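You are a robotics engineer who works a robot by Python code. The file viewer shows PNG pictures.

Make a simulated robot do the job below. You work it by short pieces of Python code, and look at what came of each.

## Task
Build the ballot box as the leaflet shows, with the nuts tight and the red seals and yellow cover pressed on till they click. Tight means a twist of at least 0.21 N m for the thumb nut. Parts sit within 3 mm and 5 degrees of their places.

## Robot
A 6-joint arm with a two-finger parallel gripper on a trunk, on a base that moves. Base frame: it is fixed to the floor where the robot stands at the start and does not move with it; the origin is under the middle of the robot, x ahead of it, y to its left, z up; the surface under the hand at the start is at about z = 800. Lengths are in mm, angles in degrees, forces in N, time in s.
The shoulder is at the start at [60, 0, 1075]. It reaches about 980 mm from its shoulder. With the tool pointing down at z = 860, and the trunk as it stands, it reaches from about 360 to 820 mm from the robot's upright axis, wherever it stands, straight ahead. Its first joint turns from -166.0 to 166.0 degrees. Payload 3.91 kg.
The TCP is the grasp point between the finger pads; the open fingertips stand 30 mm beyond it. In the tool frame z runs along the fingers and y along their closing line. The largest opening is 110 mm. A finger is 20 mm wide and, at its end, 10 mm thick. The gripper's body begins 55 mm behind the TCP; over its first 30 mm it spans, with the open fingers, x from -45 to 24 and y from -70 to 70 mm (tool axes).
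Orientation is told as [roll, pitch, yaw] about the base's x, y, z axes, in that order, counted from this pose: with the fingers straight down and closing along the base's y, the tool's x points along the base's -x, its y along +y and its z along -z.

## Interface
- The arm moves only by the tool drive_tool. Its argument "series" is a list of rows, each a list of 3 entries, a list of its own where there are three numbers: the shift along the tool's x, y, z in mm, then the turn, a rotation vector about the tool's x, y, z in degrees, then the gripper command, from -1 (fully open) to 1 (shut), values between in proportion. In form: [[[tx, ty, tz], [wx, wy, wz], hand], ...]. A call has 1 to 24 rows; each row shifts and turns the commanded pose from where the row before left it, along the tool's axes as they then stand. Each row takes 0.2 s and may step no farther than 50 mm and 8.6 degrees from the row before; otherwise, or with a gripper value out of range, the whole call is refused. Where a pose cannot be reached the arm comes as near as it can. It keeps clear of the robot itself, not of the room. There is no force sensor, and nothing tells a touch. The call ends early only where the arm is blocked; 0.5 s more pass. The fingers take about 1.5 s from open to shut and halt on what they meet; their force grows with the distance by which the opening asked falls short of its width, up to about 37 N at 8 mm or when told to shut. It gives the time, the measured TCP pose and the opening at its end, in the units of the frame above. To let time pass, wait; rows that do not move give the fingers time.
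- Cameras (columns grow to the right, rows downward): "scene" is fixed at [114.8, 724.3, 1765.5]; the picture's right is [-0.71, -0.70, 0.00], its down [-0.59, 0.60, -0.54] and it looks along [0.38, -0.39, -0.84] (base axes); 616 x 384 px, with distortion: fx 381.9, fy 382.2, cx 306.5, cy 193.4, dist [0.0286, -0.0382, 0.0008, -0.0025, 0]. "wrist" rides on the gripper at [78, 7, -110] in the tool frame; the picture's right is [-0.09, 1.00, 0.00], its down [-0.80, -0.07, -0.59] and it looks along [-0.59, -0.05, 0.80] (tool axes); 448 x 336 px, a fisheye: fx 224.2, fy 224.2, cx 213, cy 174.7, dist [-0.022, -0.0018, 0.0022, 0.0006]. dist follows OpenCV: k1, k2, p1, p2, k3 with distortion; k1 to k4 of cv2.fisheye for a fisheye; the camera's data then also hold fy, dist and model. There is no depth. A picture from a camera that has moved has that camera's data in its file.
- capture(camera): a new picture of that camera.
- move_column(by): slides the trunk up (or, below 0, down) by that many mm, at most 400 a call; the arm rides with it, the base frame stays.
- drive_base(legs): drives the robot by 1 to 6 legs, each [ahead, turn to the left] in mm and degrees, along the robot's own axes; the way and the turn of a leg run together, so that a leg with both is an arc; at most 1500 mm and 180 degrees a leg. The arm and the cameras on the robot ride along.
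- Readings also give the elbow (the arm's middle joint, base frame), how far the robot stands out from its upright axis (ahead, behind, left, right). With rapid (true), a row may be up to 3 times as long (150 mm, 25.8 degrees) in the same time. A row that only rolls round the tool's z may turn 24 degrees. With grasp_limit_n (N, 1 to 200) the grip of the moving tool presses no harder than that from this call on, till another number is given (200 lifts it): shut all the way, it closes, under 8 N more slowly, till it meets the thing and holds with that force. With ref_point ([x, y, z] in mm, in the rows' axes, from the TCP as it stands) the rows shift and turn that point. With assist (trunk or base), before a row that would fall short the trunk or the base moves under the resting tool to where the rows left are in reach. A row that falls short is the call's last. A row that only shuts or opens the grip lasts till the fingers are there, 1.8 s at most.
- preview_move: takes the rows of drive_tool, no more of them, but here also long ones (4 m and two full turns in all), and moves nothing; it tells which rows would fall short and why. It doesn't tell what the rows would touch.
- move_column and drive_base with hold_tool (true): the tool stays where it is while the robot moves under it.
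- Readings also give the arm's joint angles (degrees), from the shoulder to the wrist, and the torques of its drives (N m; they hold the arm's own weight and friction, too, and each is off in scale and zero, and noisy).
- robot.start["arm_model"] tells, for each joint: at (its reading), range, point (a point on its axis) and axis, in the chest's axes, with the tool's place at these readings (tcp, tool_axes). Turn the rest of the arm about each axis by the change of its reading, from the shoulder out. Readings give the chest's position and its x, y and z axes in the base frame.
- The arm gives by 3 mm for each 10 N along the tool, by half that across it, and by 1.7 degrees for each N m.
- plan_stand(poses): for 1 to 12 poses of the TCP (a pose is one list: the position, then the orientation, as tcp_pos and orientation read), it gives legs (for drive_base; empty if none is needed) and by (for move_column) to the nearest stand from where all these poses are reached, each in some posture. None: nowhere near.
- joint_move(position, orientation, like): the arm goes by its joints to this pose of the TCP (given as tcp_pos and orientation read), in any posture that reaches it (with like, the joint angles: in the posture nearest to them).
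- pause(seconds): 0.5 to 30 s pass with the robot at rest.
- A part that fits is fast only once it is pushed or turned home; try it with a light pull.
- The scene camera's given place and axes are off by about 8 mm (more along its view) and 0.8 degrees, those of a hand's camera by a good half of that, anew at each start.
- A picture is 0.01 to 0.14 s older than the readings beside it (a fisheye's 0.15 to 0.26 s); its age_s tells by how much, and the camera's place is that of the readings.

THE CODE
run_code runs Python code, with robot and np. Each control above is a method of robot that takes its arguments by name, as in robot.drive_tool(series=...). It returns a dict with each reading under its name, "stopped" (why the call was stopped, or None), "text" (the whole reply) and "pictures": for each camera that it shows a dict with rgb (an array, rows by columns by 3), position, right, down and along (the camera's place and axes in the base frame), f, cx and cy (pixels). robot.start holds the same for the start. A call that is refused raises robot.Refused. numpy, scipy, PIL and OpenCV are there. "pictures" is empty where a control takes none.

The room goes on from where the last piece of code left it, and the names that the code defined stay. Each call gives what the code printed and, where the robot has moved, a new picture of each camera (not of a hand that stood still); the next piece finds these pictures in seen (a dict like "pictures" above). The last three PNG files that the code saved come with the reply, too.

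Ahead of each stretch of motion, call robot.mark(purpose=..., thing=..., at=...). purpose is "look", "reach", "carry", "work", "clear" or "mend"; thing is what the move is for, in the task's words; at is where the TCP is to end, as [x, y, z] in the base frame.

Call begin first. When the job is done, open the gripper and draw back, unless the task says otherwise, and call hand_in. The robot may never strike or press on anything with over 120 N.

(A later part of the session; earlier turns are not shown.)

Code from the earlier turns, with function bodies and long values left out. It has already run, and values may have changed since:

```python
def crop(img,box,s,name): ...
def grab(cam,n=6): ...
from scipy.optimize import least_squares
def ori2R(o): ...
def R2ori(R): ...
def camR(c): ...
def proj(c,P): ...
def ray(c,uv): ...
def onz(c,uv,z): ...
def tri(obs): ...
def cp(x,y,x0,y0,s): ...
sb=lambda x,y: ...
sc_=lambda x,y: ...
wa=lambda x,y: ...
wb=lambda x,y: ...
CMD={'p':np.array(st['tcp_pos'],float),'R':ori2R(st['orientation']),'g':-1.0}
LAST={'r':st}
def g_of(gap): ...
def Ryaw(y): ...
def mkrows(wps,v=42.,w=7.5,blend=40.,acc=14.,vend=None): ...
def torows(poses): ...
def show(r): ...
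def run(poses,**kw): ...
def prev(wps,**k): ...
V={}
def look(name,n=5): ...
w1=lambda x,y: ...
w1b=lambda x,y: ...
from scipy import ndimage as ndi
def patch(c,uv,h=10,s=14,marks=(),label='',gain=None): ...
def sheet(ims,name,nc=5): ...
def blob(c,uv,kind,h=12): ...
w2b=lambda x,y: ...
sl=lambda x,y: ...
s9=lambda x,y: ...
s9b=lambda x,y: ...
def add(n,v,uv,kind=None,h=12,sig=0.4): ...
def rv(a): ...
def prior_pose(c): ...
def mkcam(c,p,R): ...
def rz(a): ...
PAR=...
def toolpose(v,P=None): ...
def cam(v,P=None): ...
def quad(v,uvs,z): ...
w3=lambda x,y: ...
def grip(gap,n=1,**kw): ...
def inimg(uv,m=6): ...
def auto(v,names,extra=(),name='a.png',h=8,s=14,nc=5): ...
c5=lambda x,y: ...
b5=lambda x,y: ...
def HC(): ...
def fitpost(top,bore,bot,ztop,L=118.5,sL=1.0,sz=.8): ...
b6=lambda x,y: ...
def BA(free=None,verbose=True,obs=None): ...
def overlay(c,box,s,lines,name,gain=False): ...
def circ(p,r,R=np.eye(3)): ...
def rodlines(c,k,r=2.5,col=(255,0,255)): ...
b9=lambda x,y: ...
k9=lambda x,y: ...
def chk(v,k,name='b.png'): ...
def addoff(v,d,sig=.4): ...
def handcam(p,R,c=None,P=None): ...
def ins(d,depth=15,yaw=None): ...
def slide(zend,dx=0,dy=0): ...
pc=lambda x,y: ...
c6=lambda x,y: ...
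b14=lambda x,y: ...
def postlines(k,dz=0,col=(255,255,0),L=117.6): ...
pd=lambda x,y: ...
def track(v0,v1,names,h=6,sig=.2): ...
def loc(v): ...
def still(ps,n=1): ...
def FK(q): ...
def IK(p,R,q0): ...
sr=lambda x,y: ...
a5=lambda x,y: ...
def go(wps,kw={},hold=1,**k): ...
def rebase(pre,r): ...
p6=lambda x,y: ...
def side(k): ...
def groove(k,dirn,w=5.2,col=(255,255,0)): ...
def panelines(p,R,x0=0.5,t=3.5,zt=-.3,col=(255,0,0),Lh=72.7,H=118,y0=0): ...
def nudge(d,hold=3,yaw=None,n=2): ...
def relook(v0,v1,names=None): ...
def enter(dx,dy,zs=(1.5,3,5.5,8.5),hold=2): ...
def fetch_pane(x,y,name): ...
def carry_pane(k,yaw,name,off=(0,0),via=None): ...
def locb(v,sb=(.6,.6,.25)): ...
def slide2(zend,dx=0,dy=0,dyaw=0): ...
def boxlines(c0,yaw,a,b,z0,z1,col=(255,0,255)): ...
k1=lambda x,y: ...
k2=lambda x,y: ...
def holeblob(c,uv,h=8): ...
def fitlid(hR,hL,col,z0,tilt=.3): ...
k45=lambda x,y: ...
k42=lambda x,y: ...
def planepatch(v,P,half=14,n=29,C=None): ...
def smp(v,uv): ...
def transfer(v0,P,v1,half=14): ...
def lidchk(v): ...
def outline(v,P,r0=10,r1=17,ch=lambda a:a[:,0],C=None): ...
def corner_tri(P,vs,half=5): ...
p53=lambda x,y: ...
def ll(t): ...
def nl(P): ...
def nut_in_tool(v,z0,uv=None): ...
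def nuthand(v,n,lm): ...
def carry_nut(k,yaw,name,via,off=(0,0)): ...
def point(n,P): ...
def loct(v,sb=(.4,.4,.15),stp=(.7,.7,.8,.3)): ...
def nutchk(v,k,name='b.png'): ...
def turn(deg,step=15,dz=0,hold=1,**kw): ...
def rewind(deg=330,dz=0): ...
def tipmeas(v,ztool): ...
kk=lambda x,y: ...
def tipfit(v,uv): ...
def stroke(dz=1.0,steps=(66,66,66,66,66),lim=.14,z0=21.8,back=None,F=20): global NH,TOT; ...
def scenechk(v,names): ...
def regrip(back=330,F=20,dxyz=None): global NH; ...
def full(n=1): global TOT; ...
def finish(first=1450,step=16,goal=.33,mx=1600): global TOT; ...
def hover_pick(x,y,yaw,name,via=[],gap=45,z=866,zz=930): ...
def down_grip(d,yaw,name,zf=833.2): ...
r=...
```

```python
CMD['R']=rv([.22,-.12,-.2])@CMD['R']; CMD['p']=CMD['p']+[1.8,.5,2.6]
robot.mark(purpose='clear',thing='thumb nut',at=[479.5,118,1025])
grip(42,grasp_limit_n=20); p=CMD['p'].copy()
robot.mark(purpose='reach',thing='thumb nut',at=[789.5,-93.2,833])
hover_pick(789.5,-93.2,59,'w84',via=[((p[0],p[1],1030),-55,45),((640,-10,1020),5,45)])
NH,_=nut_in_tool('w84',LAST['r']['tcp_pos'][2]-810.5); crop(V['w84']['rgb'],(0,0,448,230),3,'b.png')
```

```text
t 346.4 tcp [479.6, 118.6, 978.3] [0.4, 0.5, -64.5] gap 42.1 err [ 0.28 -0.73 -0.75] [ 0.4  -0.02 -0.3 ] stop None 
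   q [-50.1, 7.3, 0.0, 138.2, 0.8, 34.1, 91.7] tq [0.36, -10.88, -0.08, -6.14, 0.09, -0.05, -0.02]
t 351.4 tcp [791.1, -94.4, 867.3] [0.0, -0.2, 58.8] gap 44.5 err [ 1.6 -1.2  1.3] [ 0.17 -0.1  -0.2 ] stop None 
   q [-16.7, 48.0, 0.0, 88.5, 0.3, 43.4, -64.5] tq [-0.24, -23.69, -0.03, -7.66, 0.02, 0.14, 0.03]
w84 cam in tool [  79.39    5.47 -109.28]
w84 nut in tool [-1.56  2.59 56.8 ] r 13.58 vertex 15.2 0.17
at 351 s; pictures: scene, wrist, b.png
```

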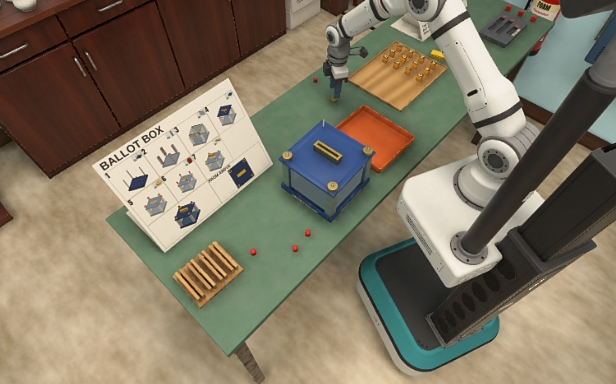

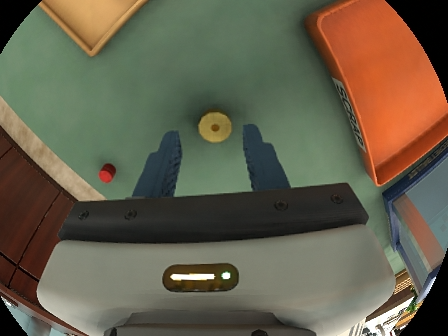

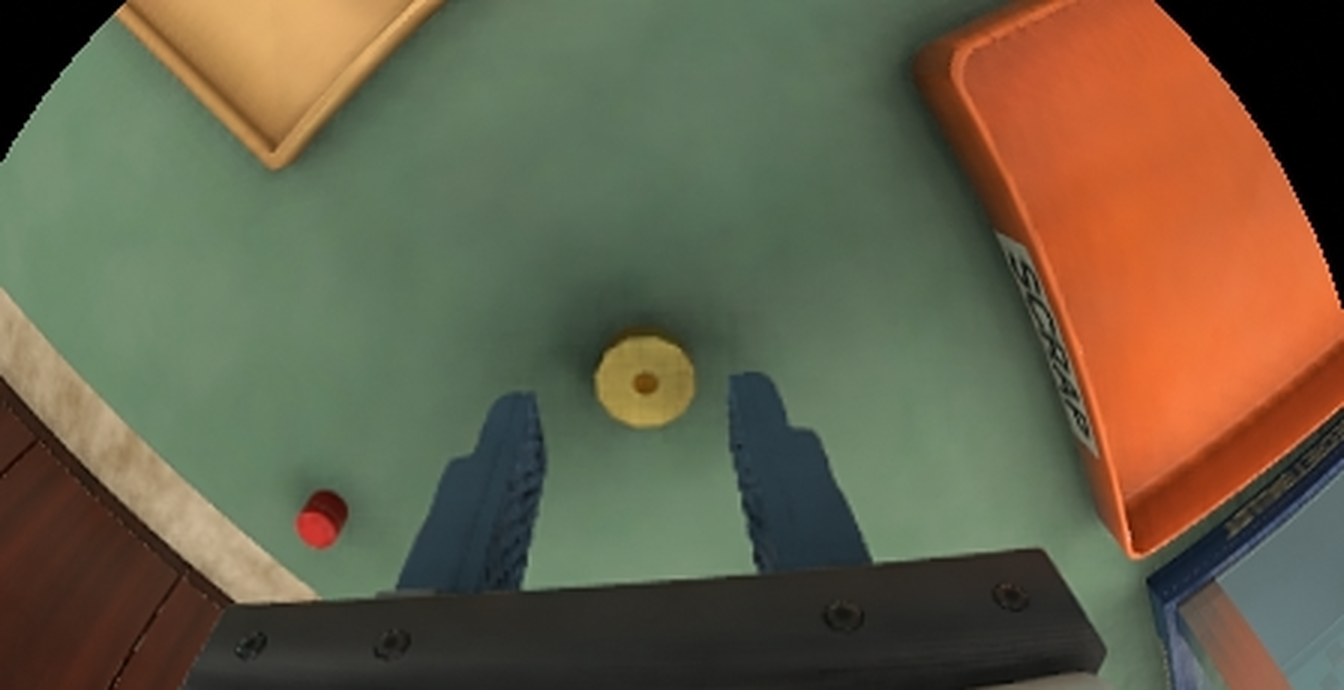

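```python
down_grip((-1.2,2.3),59,'w85',zf=832.4)
NH,rad=nut_in_tool('w85',LAST['r']['tcp_pos'][2]-810.7); crop(V['w85']['rgb'],(176,108,250,178),10,'b.png')
```

```text
t 352.4 tcp [790.4, -92.8, 834.5] [0.1, -0.2, 58.8] gap 41.1 err [ 2.25 -1.81  2.1 ] [ 0.22 -0.02 -0.2 ] stop None 
   q [-16.9, 51.1, 0.0, 88.6, 0.3, 40.3, -64.3] tq [-0.14, -24.91, -0.12, -7.47, -0.02, -0.02, 0.03]
t 353.6 tcp [790.5, -92.4, 834.1] [0.1, -0.2, 58.8] gap 26.6 err [ 2.35 -1.41  1.7 ] [ 0.22 -0.02 -0.2 ] stop None 
   q [-17.0, 51.2, 0.0, 88.5, 0.3, 40.3, -64.2] tq [-0.47, -24.39, -0.24, -6.78, -0.14, -0.06, 0.08]
w85 cam in tool [  77.23    6.15 -108.36]
w85 nut in tool [-0.32  0.04 23.4 ] r 13.74 vertex 14.9 0.19
at 354 s; pictures: scene, wrist, b.png
```

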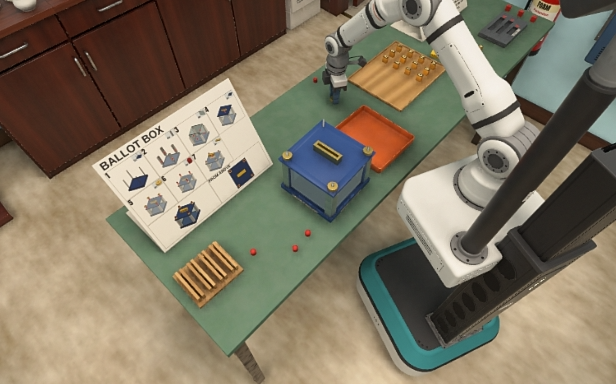

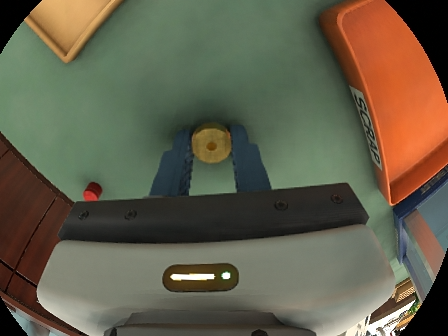

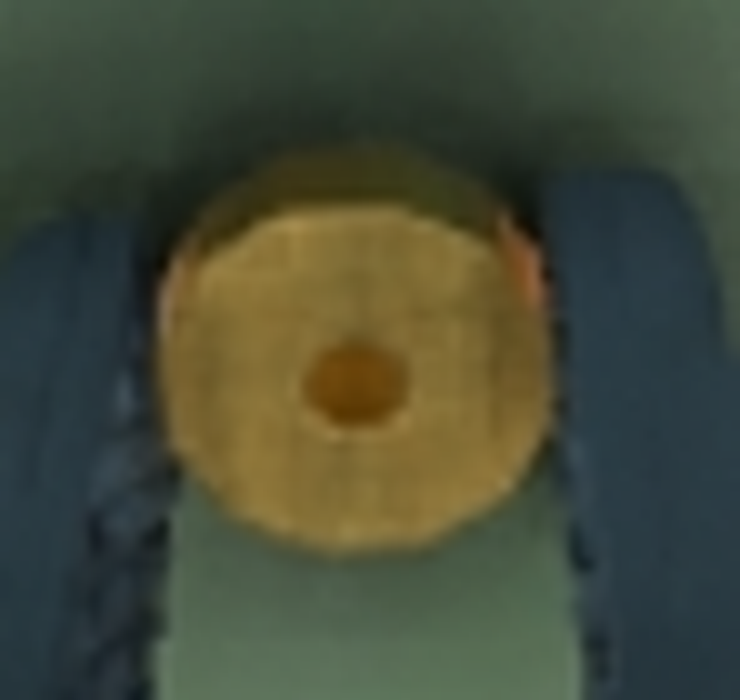

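```python
p=CMD['p'].copy(); NH,_=nut_in_tool('w85',22.8)
c=carry_nut('FR',185,'w86',[((p[0],p[1],900),68),((735,-10,1030),120)],off=(-1.5,0.5))
auto('w86',['seal3'],['tcFL','tcFR','FLtop','FRbase','ccFL','ccFR','trFR','trNR','wdNL','leafBR'])
```

```text
w85 nut in tool [ 0.03  0.08 22.8 ] r 13.69 vertex 14.9 0.18
T [ 637.8   130.28 1005.05]
t 359.6 tcp [639.2, 127.9, 1013.2] [-0.4, -0.1, -175.4] gap 26.6 err [ 1.4  -2.38  1.15] [ 0.39  0.13 -0.4 ] stop None 
   q [-42.3, 20.9, 0.0, 110.6, 0.5, 48.5, -164.8] tq [-0.25, -16.55, -0.09, -8.21, 0.0, -0.05, 0.01]
w86 cam in tool [  79.02    7.21 -109.69]
at 360 s; pictures: scene, wrist, a.png
```

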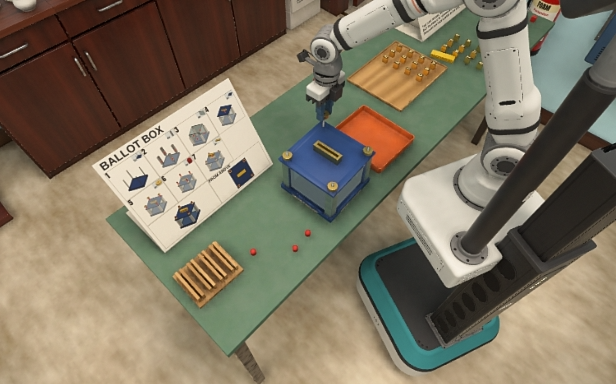

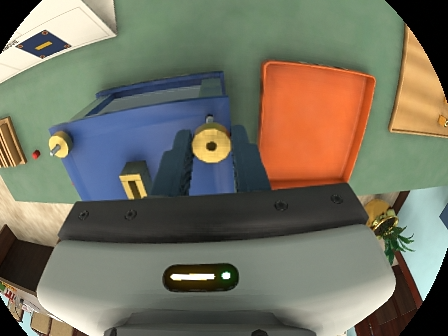

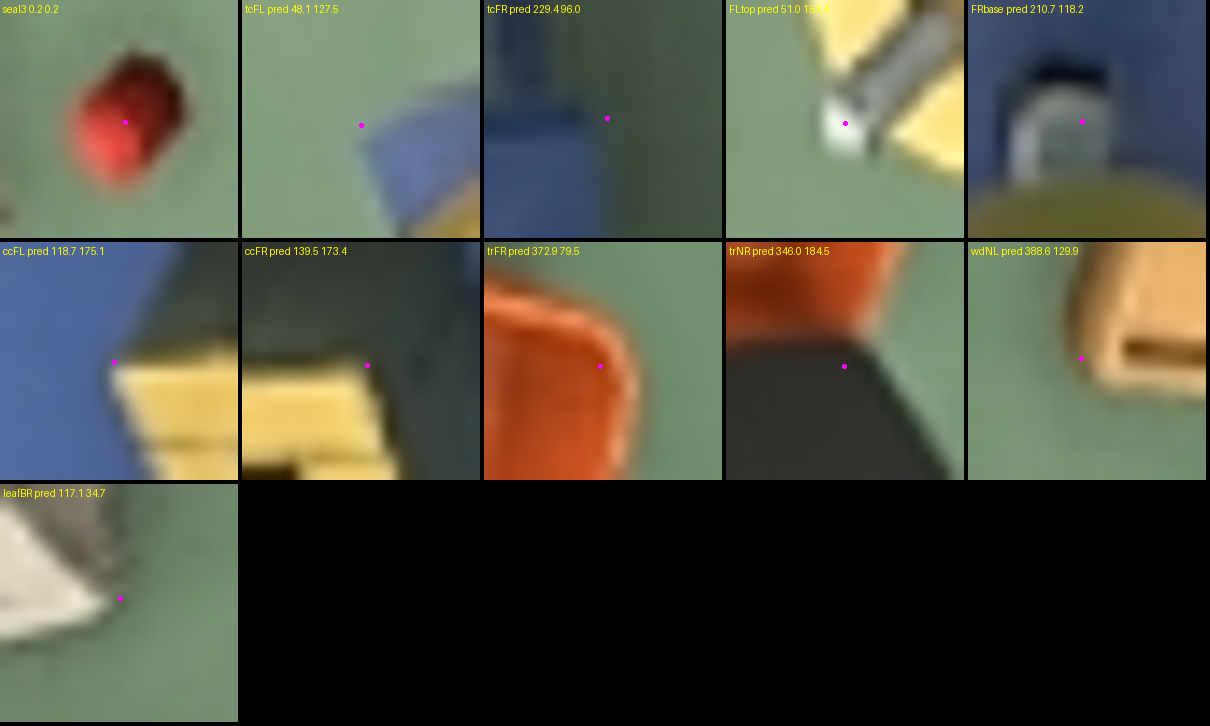

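```python
addoff('w86',{'FRbase':(-1.3,.4),'FLtop':(-.1,.3),'ccFL':(-.4,.3),'ccFR':(-.2,.3)},sig=.3)
addoff('w86',{'tcFL':(-.2,1.0),'tcFR':(-.9,1.0),'leafBR':(-.1,.3)},sig=.5)
V['w86']['vs']=np.array([2,2,2,.15,.15,.3])
loct('w86'); NH,_=nut_in_tool('w86',22.8); d=nutchk('w86','FR')
```

```text
cost 33.14616930399347 268
v_w86 [ 0.58 -0.89  0.67  0.02  0.01 -0.04] +- [0.52 0.48 0.53 0.1  0.12 0.11]
base [553.29 203.3    4.55  79.94  79.99 813.45 968.75] +- [0.36 0.37 0.12 0.   0.   0.   0.  ]
top [554.   203.05 940.29   4.72] +- [0.45 0.49 0.52 0.19]
{}
tool [ 639.68  127.83 1013.37] [  -0.29   -0.06 -175.36] cmd [ 637.8   130.28 1012.05]
w86 nut in tool [-0.16 -0.16 22.8 ] r 13.28 vertex 15.0 0.19
d [-0.12  1.77 -8.32]
at 360 s; pictures: b.png
```

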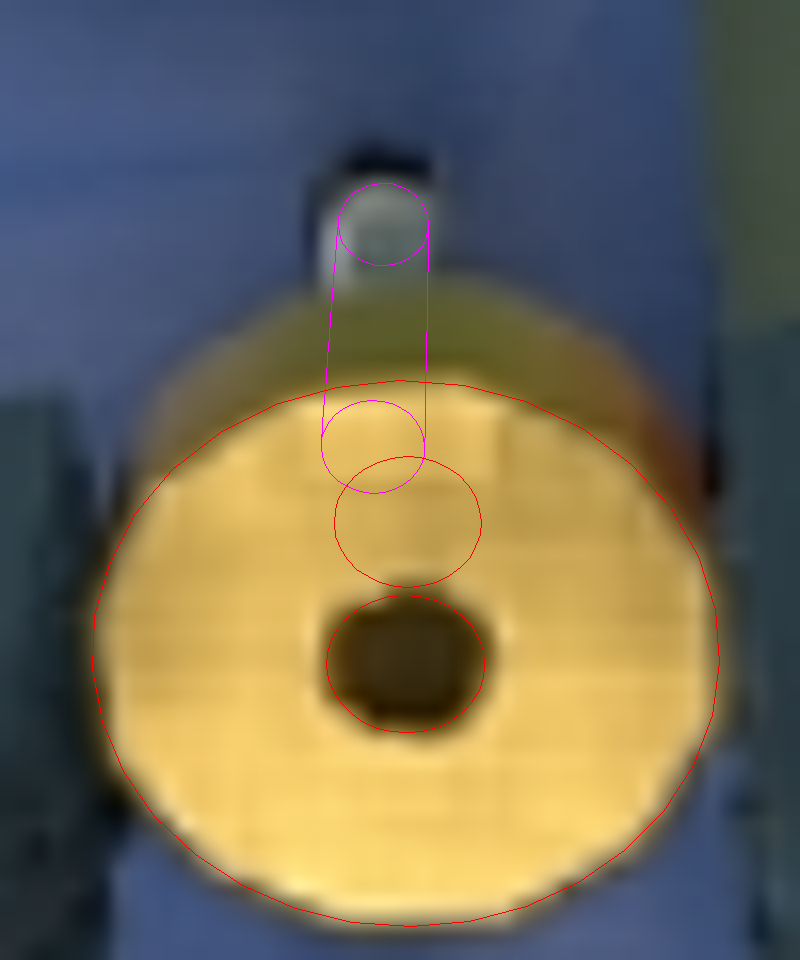

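```python
enter(0,2.0,zs=(1.5,3.3,4.8,5.5)); relook('w86','w87'); NH,_=nut_in_tool('w87',22.8); d=nutchk('w87','FR')
```

```text
t 360.9 tcp [639.9, 131.0, 1005.8] [0.0, 0.2, -175.4] gap 26.6 err [ 2.1  -1.28 -0.75] [ 0.02 -0.2  -0.4 ] stop None 
   q [-42.7, 21.5, 0.0, 110.9, -0.1, 47.5, -164.0] tq [0.06, -16.79, 0.0, -8.32, 0.07, 0.04, 0.02]
w87 cam in tool [  79.78    8.19 -110.02]
seal3 [-0.52  0.18]; FRbase [-1.04 -1.12]; FLtop [-0.81 -0.22]; ccFL [-0.88 -0.4 ]; ccFR [-1.02 -0.56]; tcFL [-0.59 -0.04]; tcFR [-1.47 -0.41]; leafBR [-1.16  0.08]; 
cost 41.28452003740944 275
v_w87 [-0.5  -0.87  0.35 -0.15  0.04 -0.09] +- [0.24 0.13 0.28 0.07 0.08 0.07]
{('tcFR', 'w87'): [0.1, -0.6]}
tool [ 639.41  130.26 1006.35] [   0.14    0.13 -175.39] cmd [ 637.8   132.28 1006.55]
w87 nut in tool [-0.12 -0.16 22.8 ] r 13.3 vertex 15.1 0.19
d [-0.03 -0.41 -1.3 ]
at 361 s; pictures: scene, wrist, b.png
```

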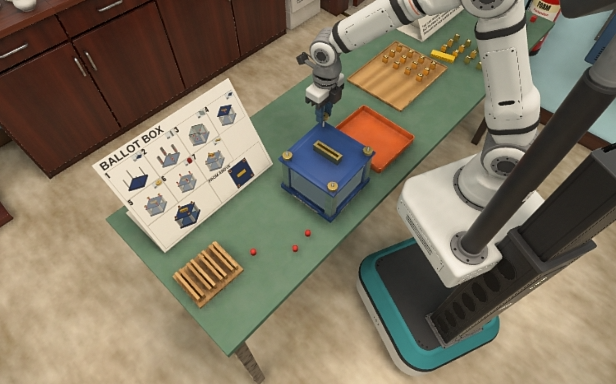

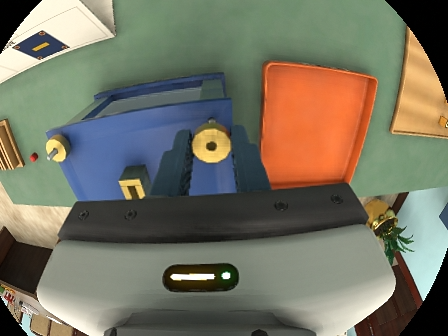

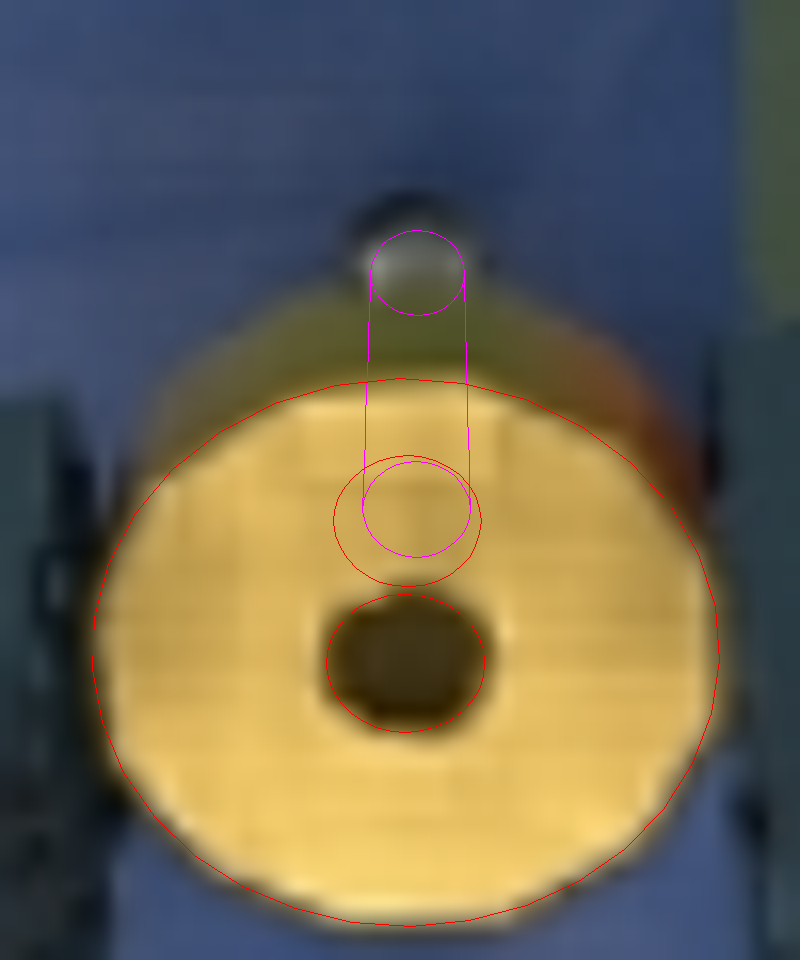

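```python
r=enter(0,-.1,zs=(1.5,3,5,7.5),hold=1)
if r['tcp_pos'][2]<1001.8:
    r=enter(0,0,zs=(4,10,15,19,21),hold=1)
    if r['tcp_pos'][2]<982.8:
        robot.mark(purpose='work',thing='thumb nut',at=[639.3,130,977])
        a=166.5-LAST['r']['joint angles'][6]; turn(a,step=22.2,hold=1); TOT=a
look('w88',3); nut_in_tool('w88',22.8); crop(V['w88']['rgb'],(176,108,250,178),10,'b.png')
```

```text
t 362.0 tcp [639.7, 130.9, 999.9] [0.0, 0.2, -175.4] gap 26.3 err [ 1.9  -1.28  0.85] [ 0.02 -0.2  -0.4 ] stop None 
   q [-42.7, 22.2, 0.0, 111.1, -0.1, 46.5, -164.0] tq [-0.39, -16.98, -0.19, -8.37, 0.07, -0.32, 0.06]
t 363.5 tcp [639.3, 130.6, 980.7] [0.0, 0.0, -175.6] gap 26.0 err [ 1.5  -1.58  2.65] [ 0.   0.  -0.6] stop None 
   q [-42.8, 23.9, 0.0, 111.9, -0.1, 44.1, -163.9] tq [-1.9, -14.45, -0.12, -7.19, 0.68, -0.44, -0.02]
t 366.9 tcp [639.1, 130.2, 980.8] [0.1, -0.2, -145.4] gap 25.4 err [ 1.24 -2.06  2.75] [-0.2   0.11  0.  ] stop None 
   q [-42.8, 24.1, 0.0, 111.9, -0.2, 44.1, 166.2] tq [-2.17, -15.77, 0.04, -7.78, 0.51, -0.37, 0.09]
w88 cam in tool [  80.52    7.77 -109.27]
w88 nut in tool [-0.47 -0.25 22.8 ] r 13.44 vertex 10.1 0.18
at 367 s; pictures: scene, wrist, b.png
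```

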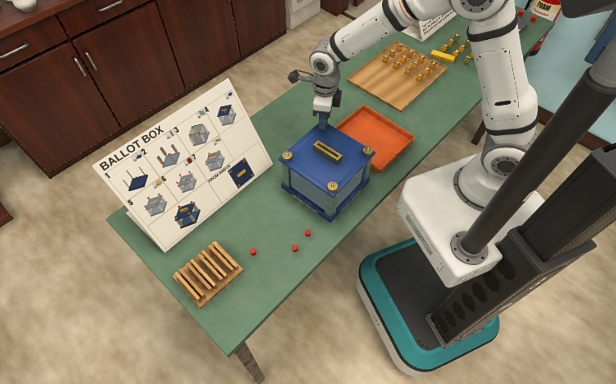

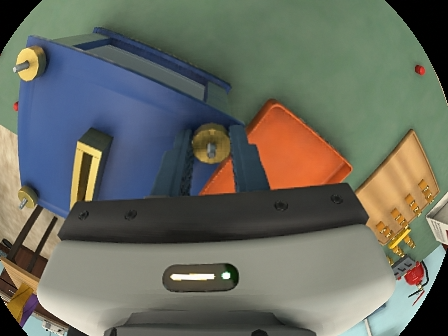

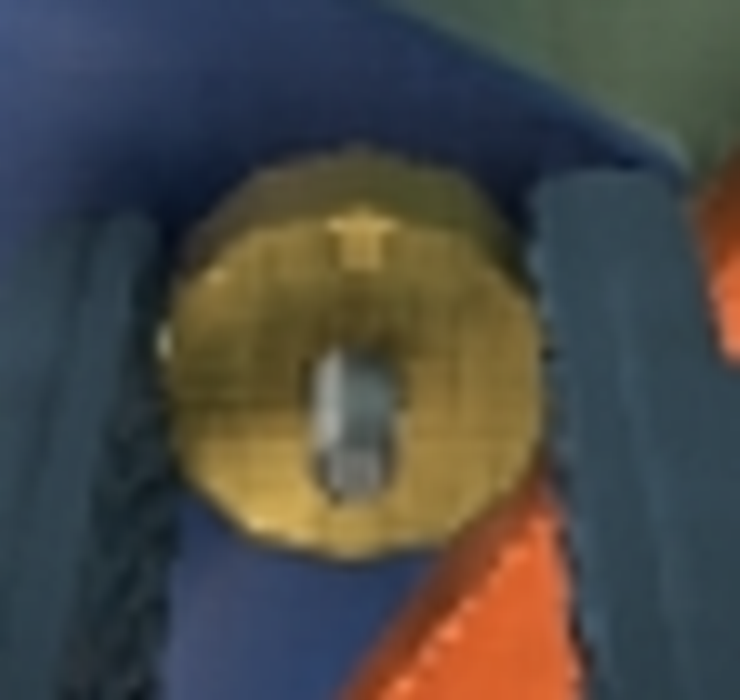

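```python
full(3)
```

```text
t 371.9 tcp [639.0, 130.8, 979.8] [-0.3, 0.2, -175.7] gap 27.1 err [ 1.14 -1.46  1.75] [ 0.31 -0.18 -0.3 ] stop None 
   q [-42.6, 24.0, 0.0, 112.2, 0.3, 43.6, -164.1] tq [-0.12, -16.82, -0.18, -7.06, -0.1, 0.03, 0.04]
n12 cam in tool [  80.05    6.83 -107.86]
n12 nut in tool [-0.82 -0.15 22.42] r 13.49 vertex 8.2 0.17
   PROTRUSION 12.66 TOT 330.4
t 375.4 tcp [639.6, 131.2, 978.0] [0.0, 0.3, -146.9] gap 26.3 err [ 1.78 -1.31 -0.05] [ 0.16 -0.25 -0.4 ] stop None 
   q [-42.8, 24.1, 0.0, 112.2, -0.1, 43.4, 167.5] tq [-1.94, -18.13, -0.08, -7.86, 0.69, 0.33, -0.03]
t 380.0 tcp [638.9, 130.5, 978.1] [0.0, 0.2, -176.8] gap 27.2 err [ 1.08 -2.01  0.05] [ 0.01 -0.2  -0.3 ] stop None 
   q [-42.8, 24.1, 0.0, 112.2, -0.1, 43.7, -162.5] tq [-2.88, -16.74, -0.02, -8.07, 1.08, -0.08, 0.0]
n13 cam in tool [  78.82    6.89 -109.83]
n13 nut in tool [-0.08 -0.07 21.64] r 13.37 vertex 3.8 0.14
   PROTRUSION 11.6 TOT 661.5
t 383.4 tcp [638.4, 131.4, 978.0] [0.1, -0.2, -146.3] gap 27.2 err [ 0.57 -1.14 -0.05] [-0.19  0.11 -0.3 ] stop None 
   q [-42.8, 24.2, 0.0, 112.1, -0.1, 43.8, 166.9] tq [-1.77, -18.61, -0.19, -8.64, 0.59, -0.45, 0.0]
t 388.1 tcp [638.7, 131.4, 980.3] [0.0, -0.1, -176.3] gap 25.9 err [ 0.87 -1.14  2.25] [-0.01  0.1  -0.3 ] stop None 
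   q [-42.8, 23.9, 0.0, 112.2, 0.0, 43.9, -163.1] tq [-2.16, -17.6, -0.04, -8.27, 0.5, -0.3, 0.02]
n14 cam in tool [  79.18    7.64 -109.54]
n14 nut in tool [ 0.6  -0.13 24.75] r 13.39 vertex 3.0 0.15
   PROTRUSION 15.4 TOT 991.0
t 391.7 tcp [637.9, 129.2, 979.2] [0.0, -0.4, -146.9] gap 25.5 err [-0.03 -3.18  1.15] [-0.22  0.33 -0.8 ] stop None 
   q [-42.8, 24.2, 0.0, 112.0, -0.2, 44.2, 167.7] tq [-3.2, -18.62, -0.2, -10.66, 0.81, -1.26, 0.02]
TOT 1321.1
at 392 s; pictures: scene, wrist, b.png
```

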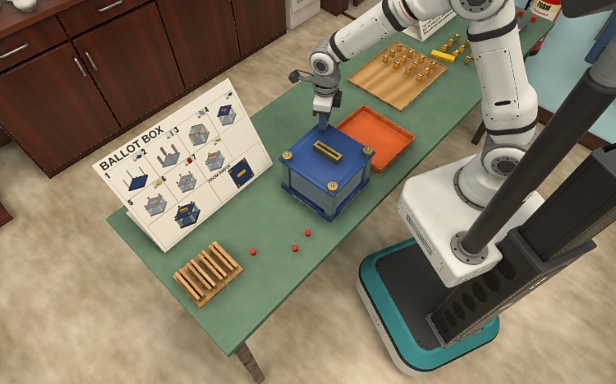

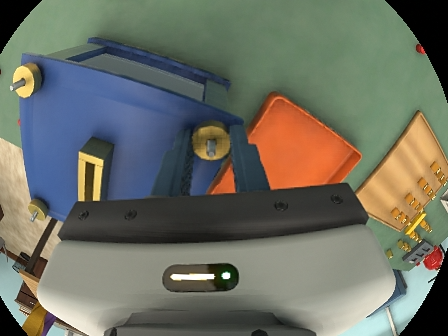

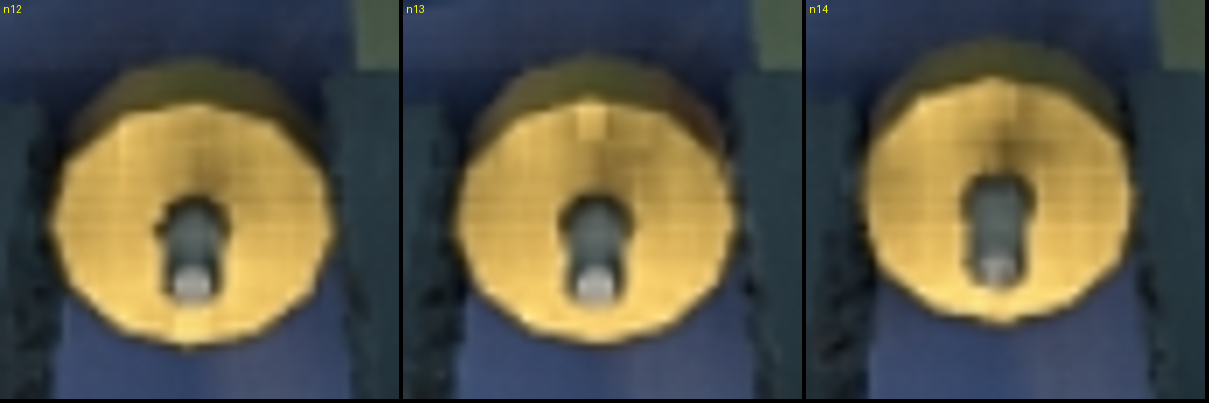

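```python
def finish(first=1450,step=16,goal=.33,mx=1600,dxyz=None):
    global TOT
    v=regrip(270,F=32,dxyz=dxyz)
    a=first-TOT; r=turn(a,step=23,hold=0); TOT+=a
    while r['joint torques'][6]<goal and TOT<mx and r['joint angles'][6]+step<170:
        r=turn(step,step=step/2,hold=0); TOT+=step; print('   TOT',TOT)
    look(v+'e',3); nut_in_tool(v+'e',r['tcp_pos'][2]-954.3)
    sheet([patch(V[u],(212,143),28,9,label=u) for u in (v,v+'e')],'b.png',3)
finish(first=1456,dxyz=np.array([.5,-1.2,-1.5]))
```

```text
t 395.9 tcp [638.3, 131.5, 977.1] [0.0, -0.2, 123.7] gap 24.9 err [-0.13  0.32  0.55] [ 0.17  0.11 -0.2 ] stop None 
   q [-42.6, 24.1, 0.0, 112.3, 0.3, 43.5, -103.3] tq [0.3, -18.0, -0.1, -7.26, -0.34, 0.5, 0.08]
n15 cam in tool [  80.49    4.9  -108.88]
n15 nut in tool [ 0.24 -0.11 22.47] r 13.52 vertex 5.9 0.23
   PROTRUSION 15.98 TOT 1321.1
t 397.9 tcp [638.8, 130.2, 975.1] [-0.1, -0.2, -11.2] gap 24.9 err [ 0.08 -0.93 -1.45] [-0.14 -0.18 -0.2 ] stop None 
   q [-42.8, 24.2, 0.0, 112.3, -0.3, 43.4, 31.9] tq [-0.44, -17.91, 0.11, -9.03, 0.09, 0.1, -0.01]
t 398.7 tcp [638.8, 130.1, 975.1] [-0.1, -0.1, -27.2] gap 24.9 err [ 0.07 -0.99 -1.45] [-0.13 -0.04 -0.2 ] stop None 
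   q [-42.8, 24.2, 0.0, 112.3, -0.3, 43.4, 47.9] tq [-0.13, -19.61, -0.1, -9.97, -0.05, -0.07, 0.21]
   TOT 1472.0
t 399.4 tcp [638.9, 130.0, 975.1] [-0.2, -0.1, -42.5] gap 24.9 err [ 0.18 -1.04 -1.45] [-0.21  0.06  0.5 ] stop None 
   q [-42.8, 24.3, 0.0, 112.1, -0.3, 43.7, 63.3] tq [-0.27, -20.13, -0.14, -11.13, 0.47, -0.6, 0.53]
   TOT 1488.0
n15e cam in tool [  77.21    8.44 -111.07]
n15e nut in tool [ 1.8   0.05 20.8 ] r 13.14 vertex 2.5 0.21
at 399 s; pictures: scene, wrist, b.png
```

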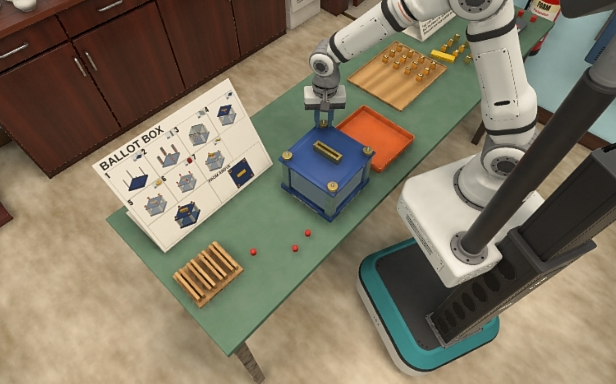

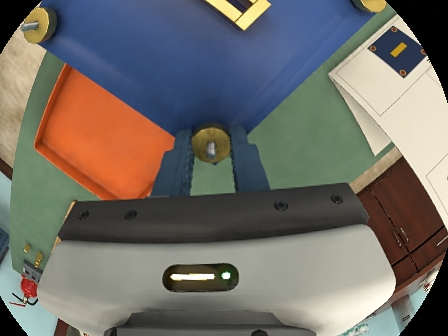

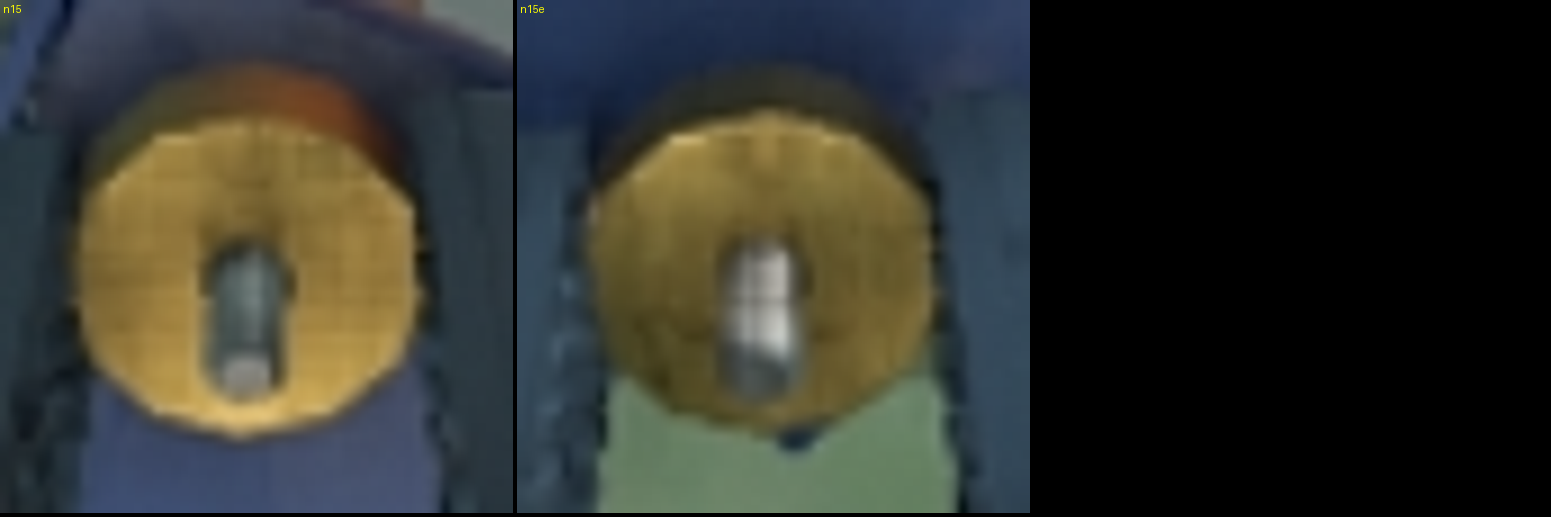

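```python
ims=[]
for v,n in (('w73','seal3'),('w74','seal3'),('w84','seal4'),('w85','seal4'),('w75','seal1'),('w77','seal1'),('w77','seal2'),('w72','seal1')):
    uv=proj(cam(v),point(n,PAR))[0]; ims.append(patch(V[v],uv,16,10,[uv],v+n))
sheet(ims,'a.png',4)
crop(V['n3d']['rgb'],(280,30,448,260),5,'b.png'); crop(V['S7']['rgb'],(130,130,260,235),9,'c.png')
```

```text
at 399 s; pictures: a.png, b.png, c.png
```

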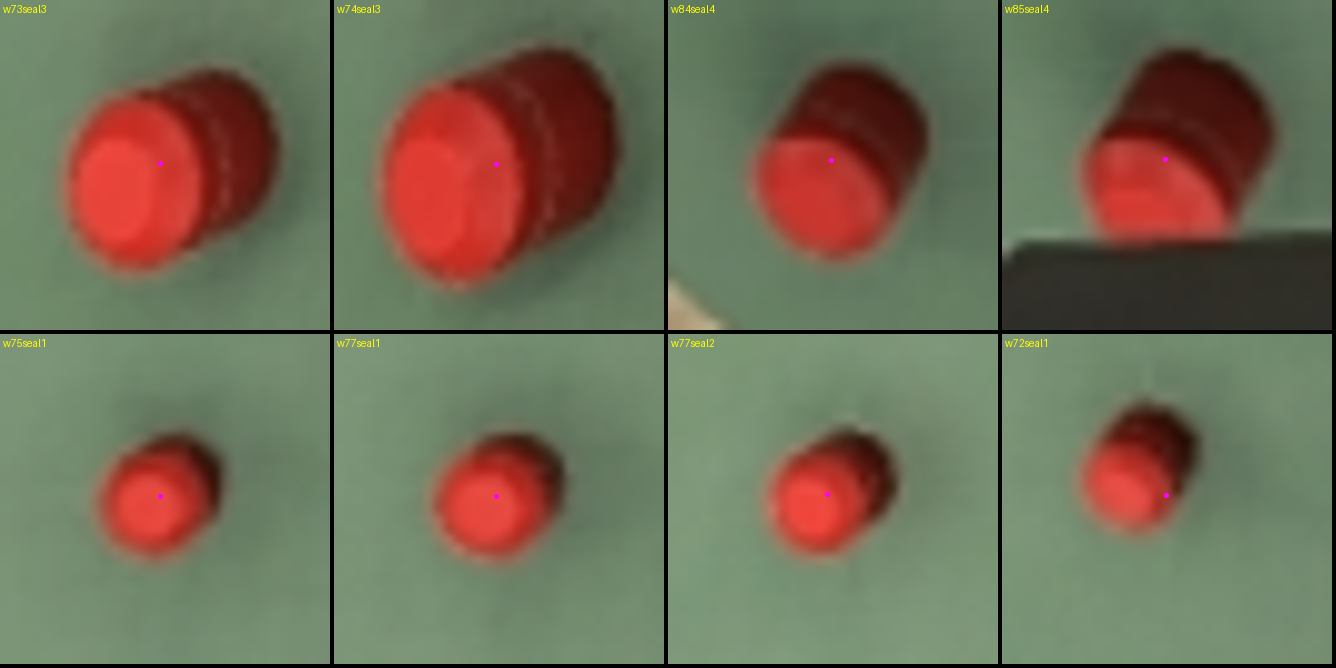

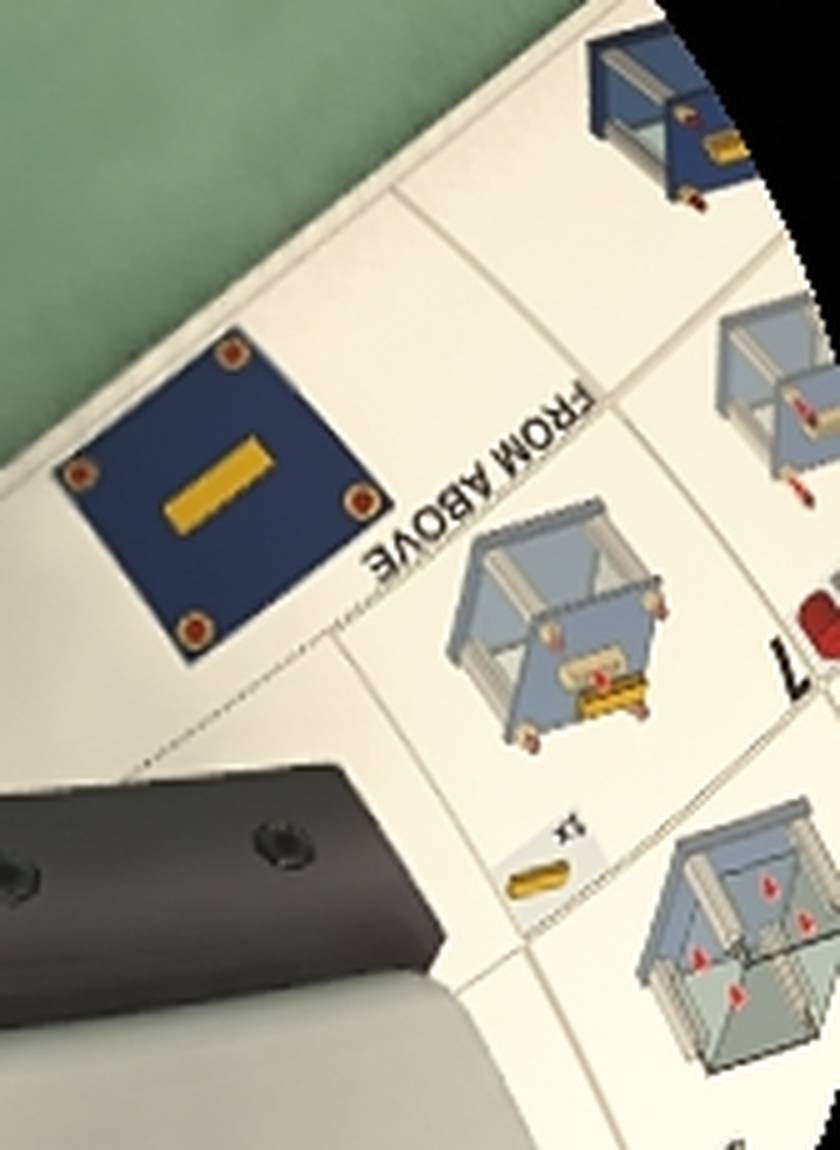

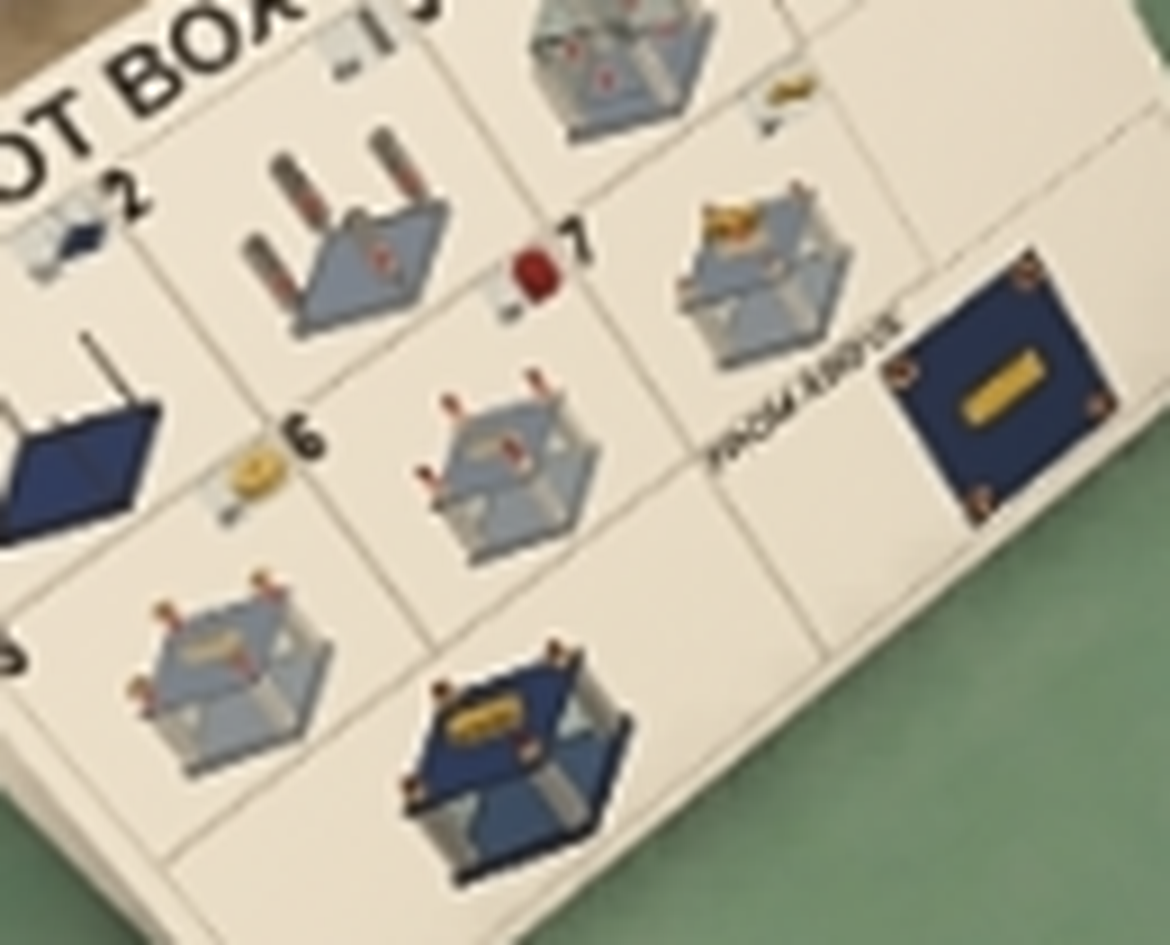

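```python
from scipy.spatial import ConvexHull
import cv2
def redmap(v):
    a=V[v]['fl']; return (a[...,0]-a[...,1])/(a.sum(2)+30)
def sealsil(C,b,r,h1,h2,r2,Rm=np.eye(3)):
    A=np.radians(np.arange(0,360,10)); ring=lambda rr,z:np.c_[rr*np.cos(A),rr*np.sin(A),0*A+z]
    P=b+np.r_[ring(r,0),ring(r,h1),ring(r2,h2)]@Rm.T; uv=proj(C,P); return uv[ConvexHull(uv).vertices]
def sdist(poly,pts):
    a=poly;b=np.roll(poly,-1,0); n=np.c_[(b-a)[:,1],-(b-a)[:,0]]; n/=np.linalg.norm(n,axis=1)[:,None]; return ((pts[:,None]-a)*n).sum(2).max(1)
def rededge(v,uv,R=20):
    a=V[v]['fl']; f=(a[...,0]-a[...,1]); out=[]; rr=np.arange(0,R,.1)
    for t in np.radians(np.arange(0,360,6)):
        g=ndi.map_coordinates(f,[uv[1]+rr*np.sin(t),uv[0]+rr*np.cos(t)],order=1); i=np.argmax(g<5)
        lo=g[min(i+22,len(g)-1)]; hi=g[max(i-22,0)]; m=(lo+hi)/2; j=max(i-22,0)+np.argmax(g[max(i-22,0):]<m); out.append(uv+rr[j]*np.array([np.cos(t),np.sin(t)]))
    return np.array(out)
E={(v,n):rededge(v,proj(cam(v),point(n,PAR))[0]) for v,n in (('w73','seal3'),('w74','seal3'),('w84','seal4'))}
def res(x):
    return np.concatenate([sdist(sealsil(cam(v),np.r_[point(n,PAR)[:2]+x[4+2*i:6+2*i],797.5],*x[:4]),e) for i,((v,n),e) in enumerate(E.items())]+[x[4:]/10,[(x[3]-4.5)/.5,(x[2]-x[1]-2)/.5]])
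s=least_squares(res,[7.5,13,15,4.5]+[0]*6,loss='soft_l1',f_scale=.3); print(s.x,s.cost); x=s.x
ims=[]
for i,(v,n) in enumerate(E):
    b=np.r_[point(n,PAR)[:2]+x[4+2*i:6+2*i],797.5]; uv=proj(cam(v),point(n,PAR))[0].round().astype(int)
    ims.append(overlay(cam(v),(uv[0]-16,uv[1]-16,uv[0]+16,uv[1]+16),14,[(circ(b,x[0]),(0,255,255)),(circ(b+[0,0,10],x[0]),(255,255,0)),(circ(b+[0,0,x[1]],x[0]),(0,255,255)),(circ(b+[0,0,x[2]],x[3]),(0,255,255))],None))
sheet(ims,'a.png',3)
```

```text
[ 8.09 12.86 14.86  4.5  -0.02  0.89  0.58 -0.26  0.16  0.96] 1.2524056743948557
at 399 s; pictures: a.png
```

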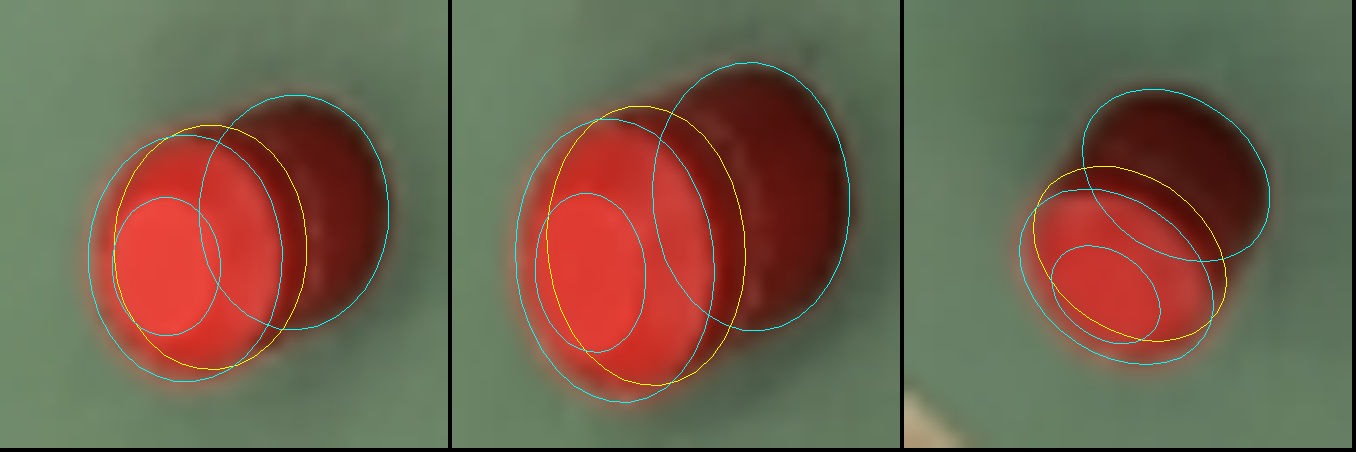

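```python
SEAL=(8.0,12.9,14.9,4.7)
def seal_in_tool(v,zb,x0=(0,0),grip_=False,name='b.png',freez=False):
    C=handcam(np.zeros(3),np.eye(3),V[v]); Rm=np.diag([1,-1,-1.]); b=np.array([x0[0],x0[1],zb])
    for it in range(2):
        uv=proj(C,b-[0,0,7.5])[0]; e=rededge(v,uv,26)
        if grip_: e=e[np.abs(e[:,0]-uv[0])<9.5]
        s=least_squares(lambda x:sdist(sealsil(C,np.array([x[0],x[1],zb]),*SEAL,Rm),e)-x[2],[b[0],b[1],0],loss='soft_l1',f_scale=.3); b=np.array([s.x[0],s.x[1],zb])
    print(v,'seal bottom in tool',b,'grow',s.x[2].round(2),'cost',round(s.cost,2),len(e))
    u=uv.round().astype(int); col=(0,255,255)
    overlay(C,(u[0]-28,u[1]-28,u[0]+28,u[1]+28),12,[(circ(b,8),col),(circ(b-[0,0,12.9],8),col),(circ(b-[0,0,14.9],4.7),col)],name); return b
robot.mark(purpose='clear',thing='thumb nut',at=[638.8,130.5,1020])
grip(38,grasp_limit_n=20); p=CMD['p'].copy()
robot.mark(purpose='reach',thing='red seal',at=[910,-119,833])
hover_pick(908.5,-117.5,-40,'w89',via=[((p[0],p[1],1030),None,38),((770,10,1010),None,34)],gap=34)
SB=seal_in_tool('w89',LAST['r']['tcp_pos'][2]-797.5)
```

```text
t 400.8 tcp [640.6, 132.0, 977.7] [-0.1, -0.1, -43.5] gap 38.1 err [1.88 0.96 1.15] [-0.14 -0.   -0.5 ] stop None 
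   q [-42.8, 24.3, 0.0, 111.9, -0.2, 43.7, 64.1] tq [-0.24, -17.38, -0.44, -7.46, -0.03, 0.1, -0.02]
t 404.5 tcp [907.3, -119.2, 867.3] [0.2, 0.2, -40.4] gap 34.3 err [-1.2 -1.7  1.3] [ 0.28  0.02 -0.4 ] stop None 
   q [-15.7, 64.9, 0.0, 52.7, 0.3, 62.4, 33.7] tq [-0.28, -29.19, -0.36, -8.73, -0.04, 0.0, 0.06]
w89 cam in tool [  75.94    7.38 -108.91]
w89 seal bottom in tool [ 0.35  2.3  69.8 ] grow -0.05 cost 0.69 60
at 405 s; pictures: scene, wrist, b.png
```

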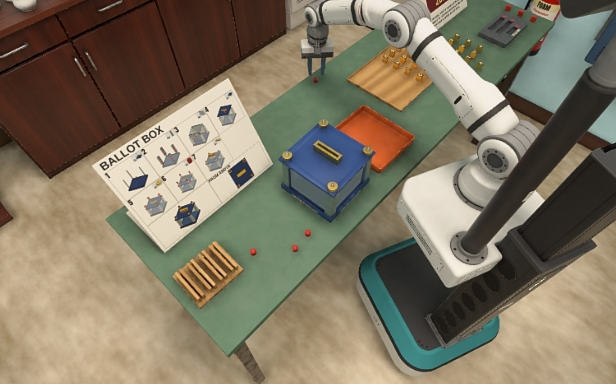

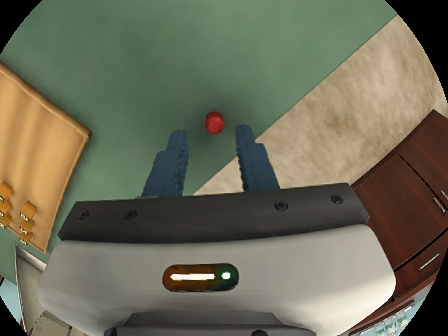

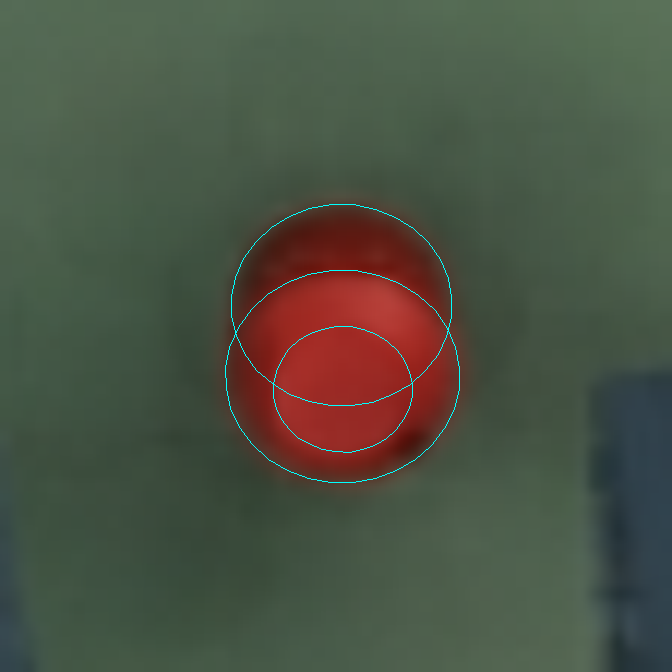

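```python
def down_seal(d,yaw,name,zf=833.0):
    global SB
    p=CMD['p']+CMD['R']@np.array([d[0],d[1],0])
    ps=[(np.array([p[0],p[1],z]),Ryaw(yaw),g_of(g)) for z,g in ((858,34),(846,32),(837,30),(zf,28),(zf,28))]
    run(ps); grip(0,grasp_limit_n=30); look(name,4)
    SB=seal_in_tool(name,LAST['r']['tcp_pos'][2]-797.5,grip_=True)
down_seal((.3,2.1),-40,'w90',zf=831.8)
```

```text
t 405.8 tcp [910.2, -119.4, 832.8] [0.1, 0.3, -40.4] gap 27.7 err [ 0.58 -3.7   1.  ] [ 0.27  0.16 -0.4 ] stop None 
   q [-15.8, 68.2, 0.0, 51.4, 0.3, 60.5, 33.8] tq [-0.41, -28.84, 0.2, -8.89, 0.03, 0.04, -0.01]
t 406.8 tcp [909.8, -119.4, 832.3] [0.1, 0.0, -40.4] gap 15.3 err [ 0.18 -3.7   0.5 ] [ 0.08 -0.06 -0.4 ] stop None 
   q [-15.8, 68.1, 0.0, 51.8, 0.1, 60.1, 34.0] tq [-0.14, -28.63, -0.08, -7.74, 0.0, 0.03, 0.08]
w90 cam in tool [  77.57    7.71 -109.89]
w90 seal bottom in tool [ 0.26 -0.03 34.8 ] grow 0.09 cost 0.15 30
at 407 s; pictures: scene, wrist, b.png
```

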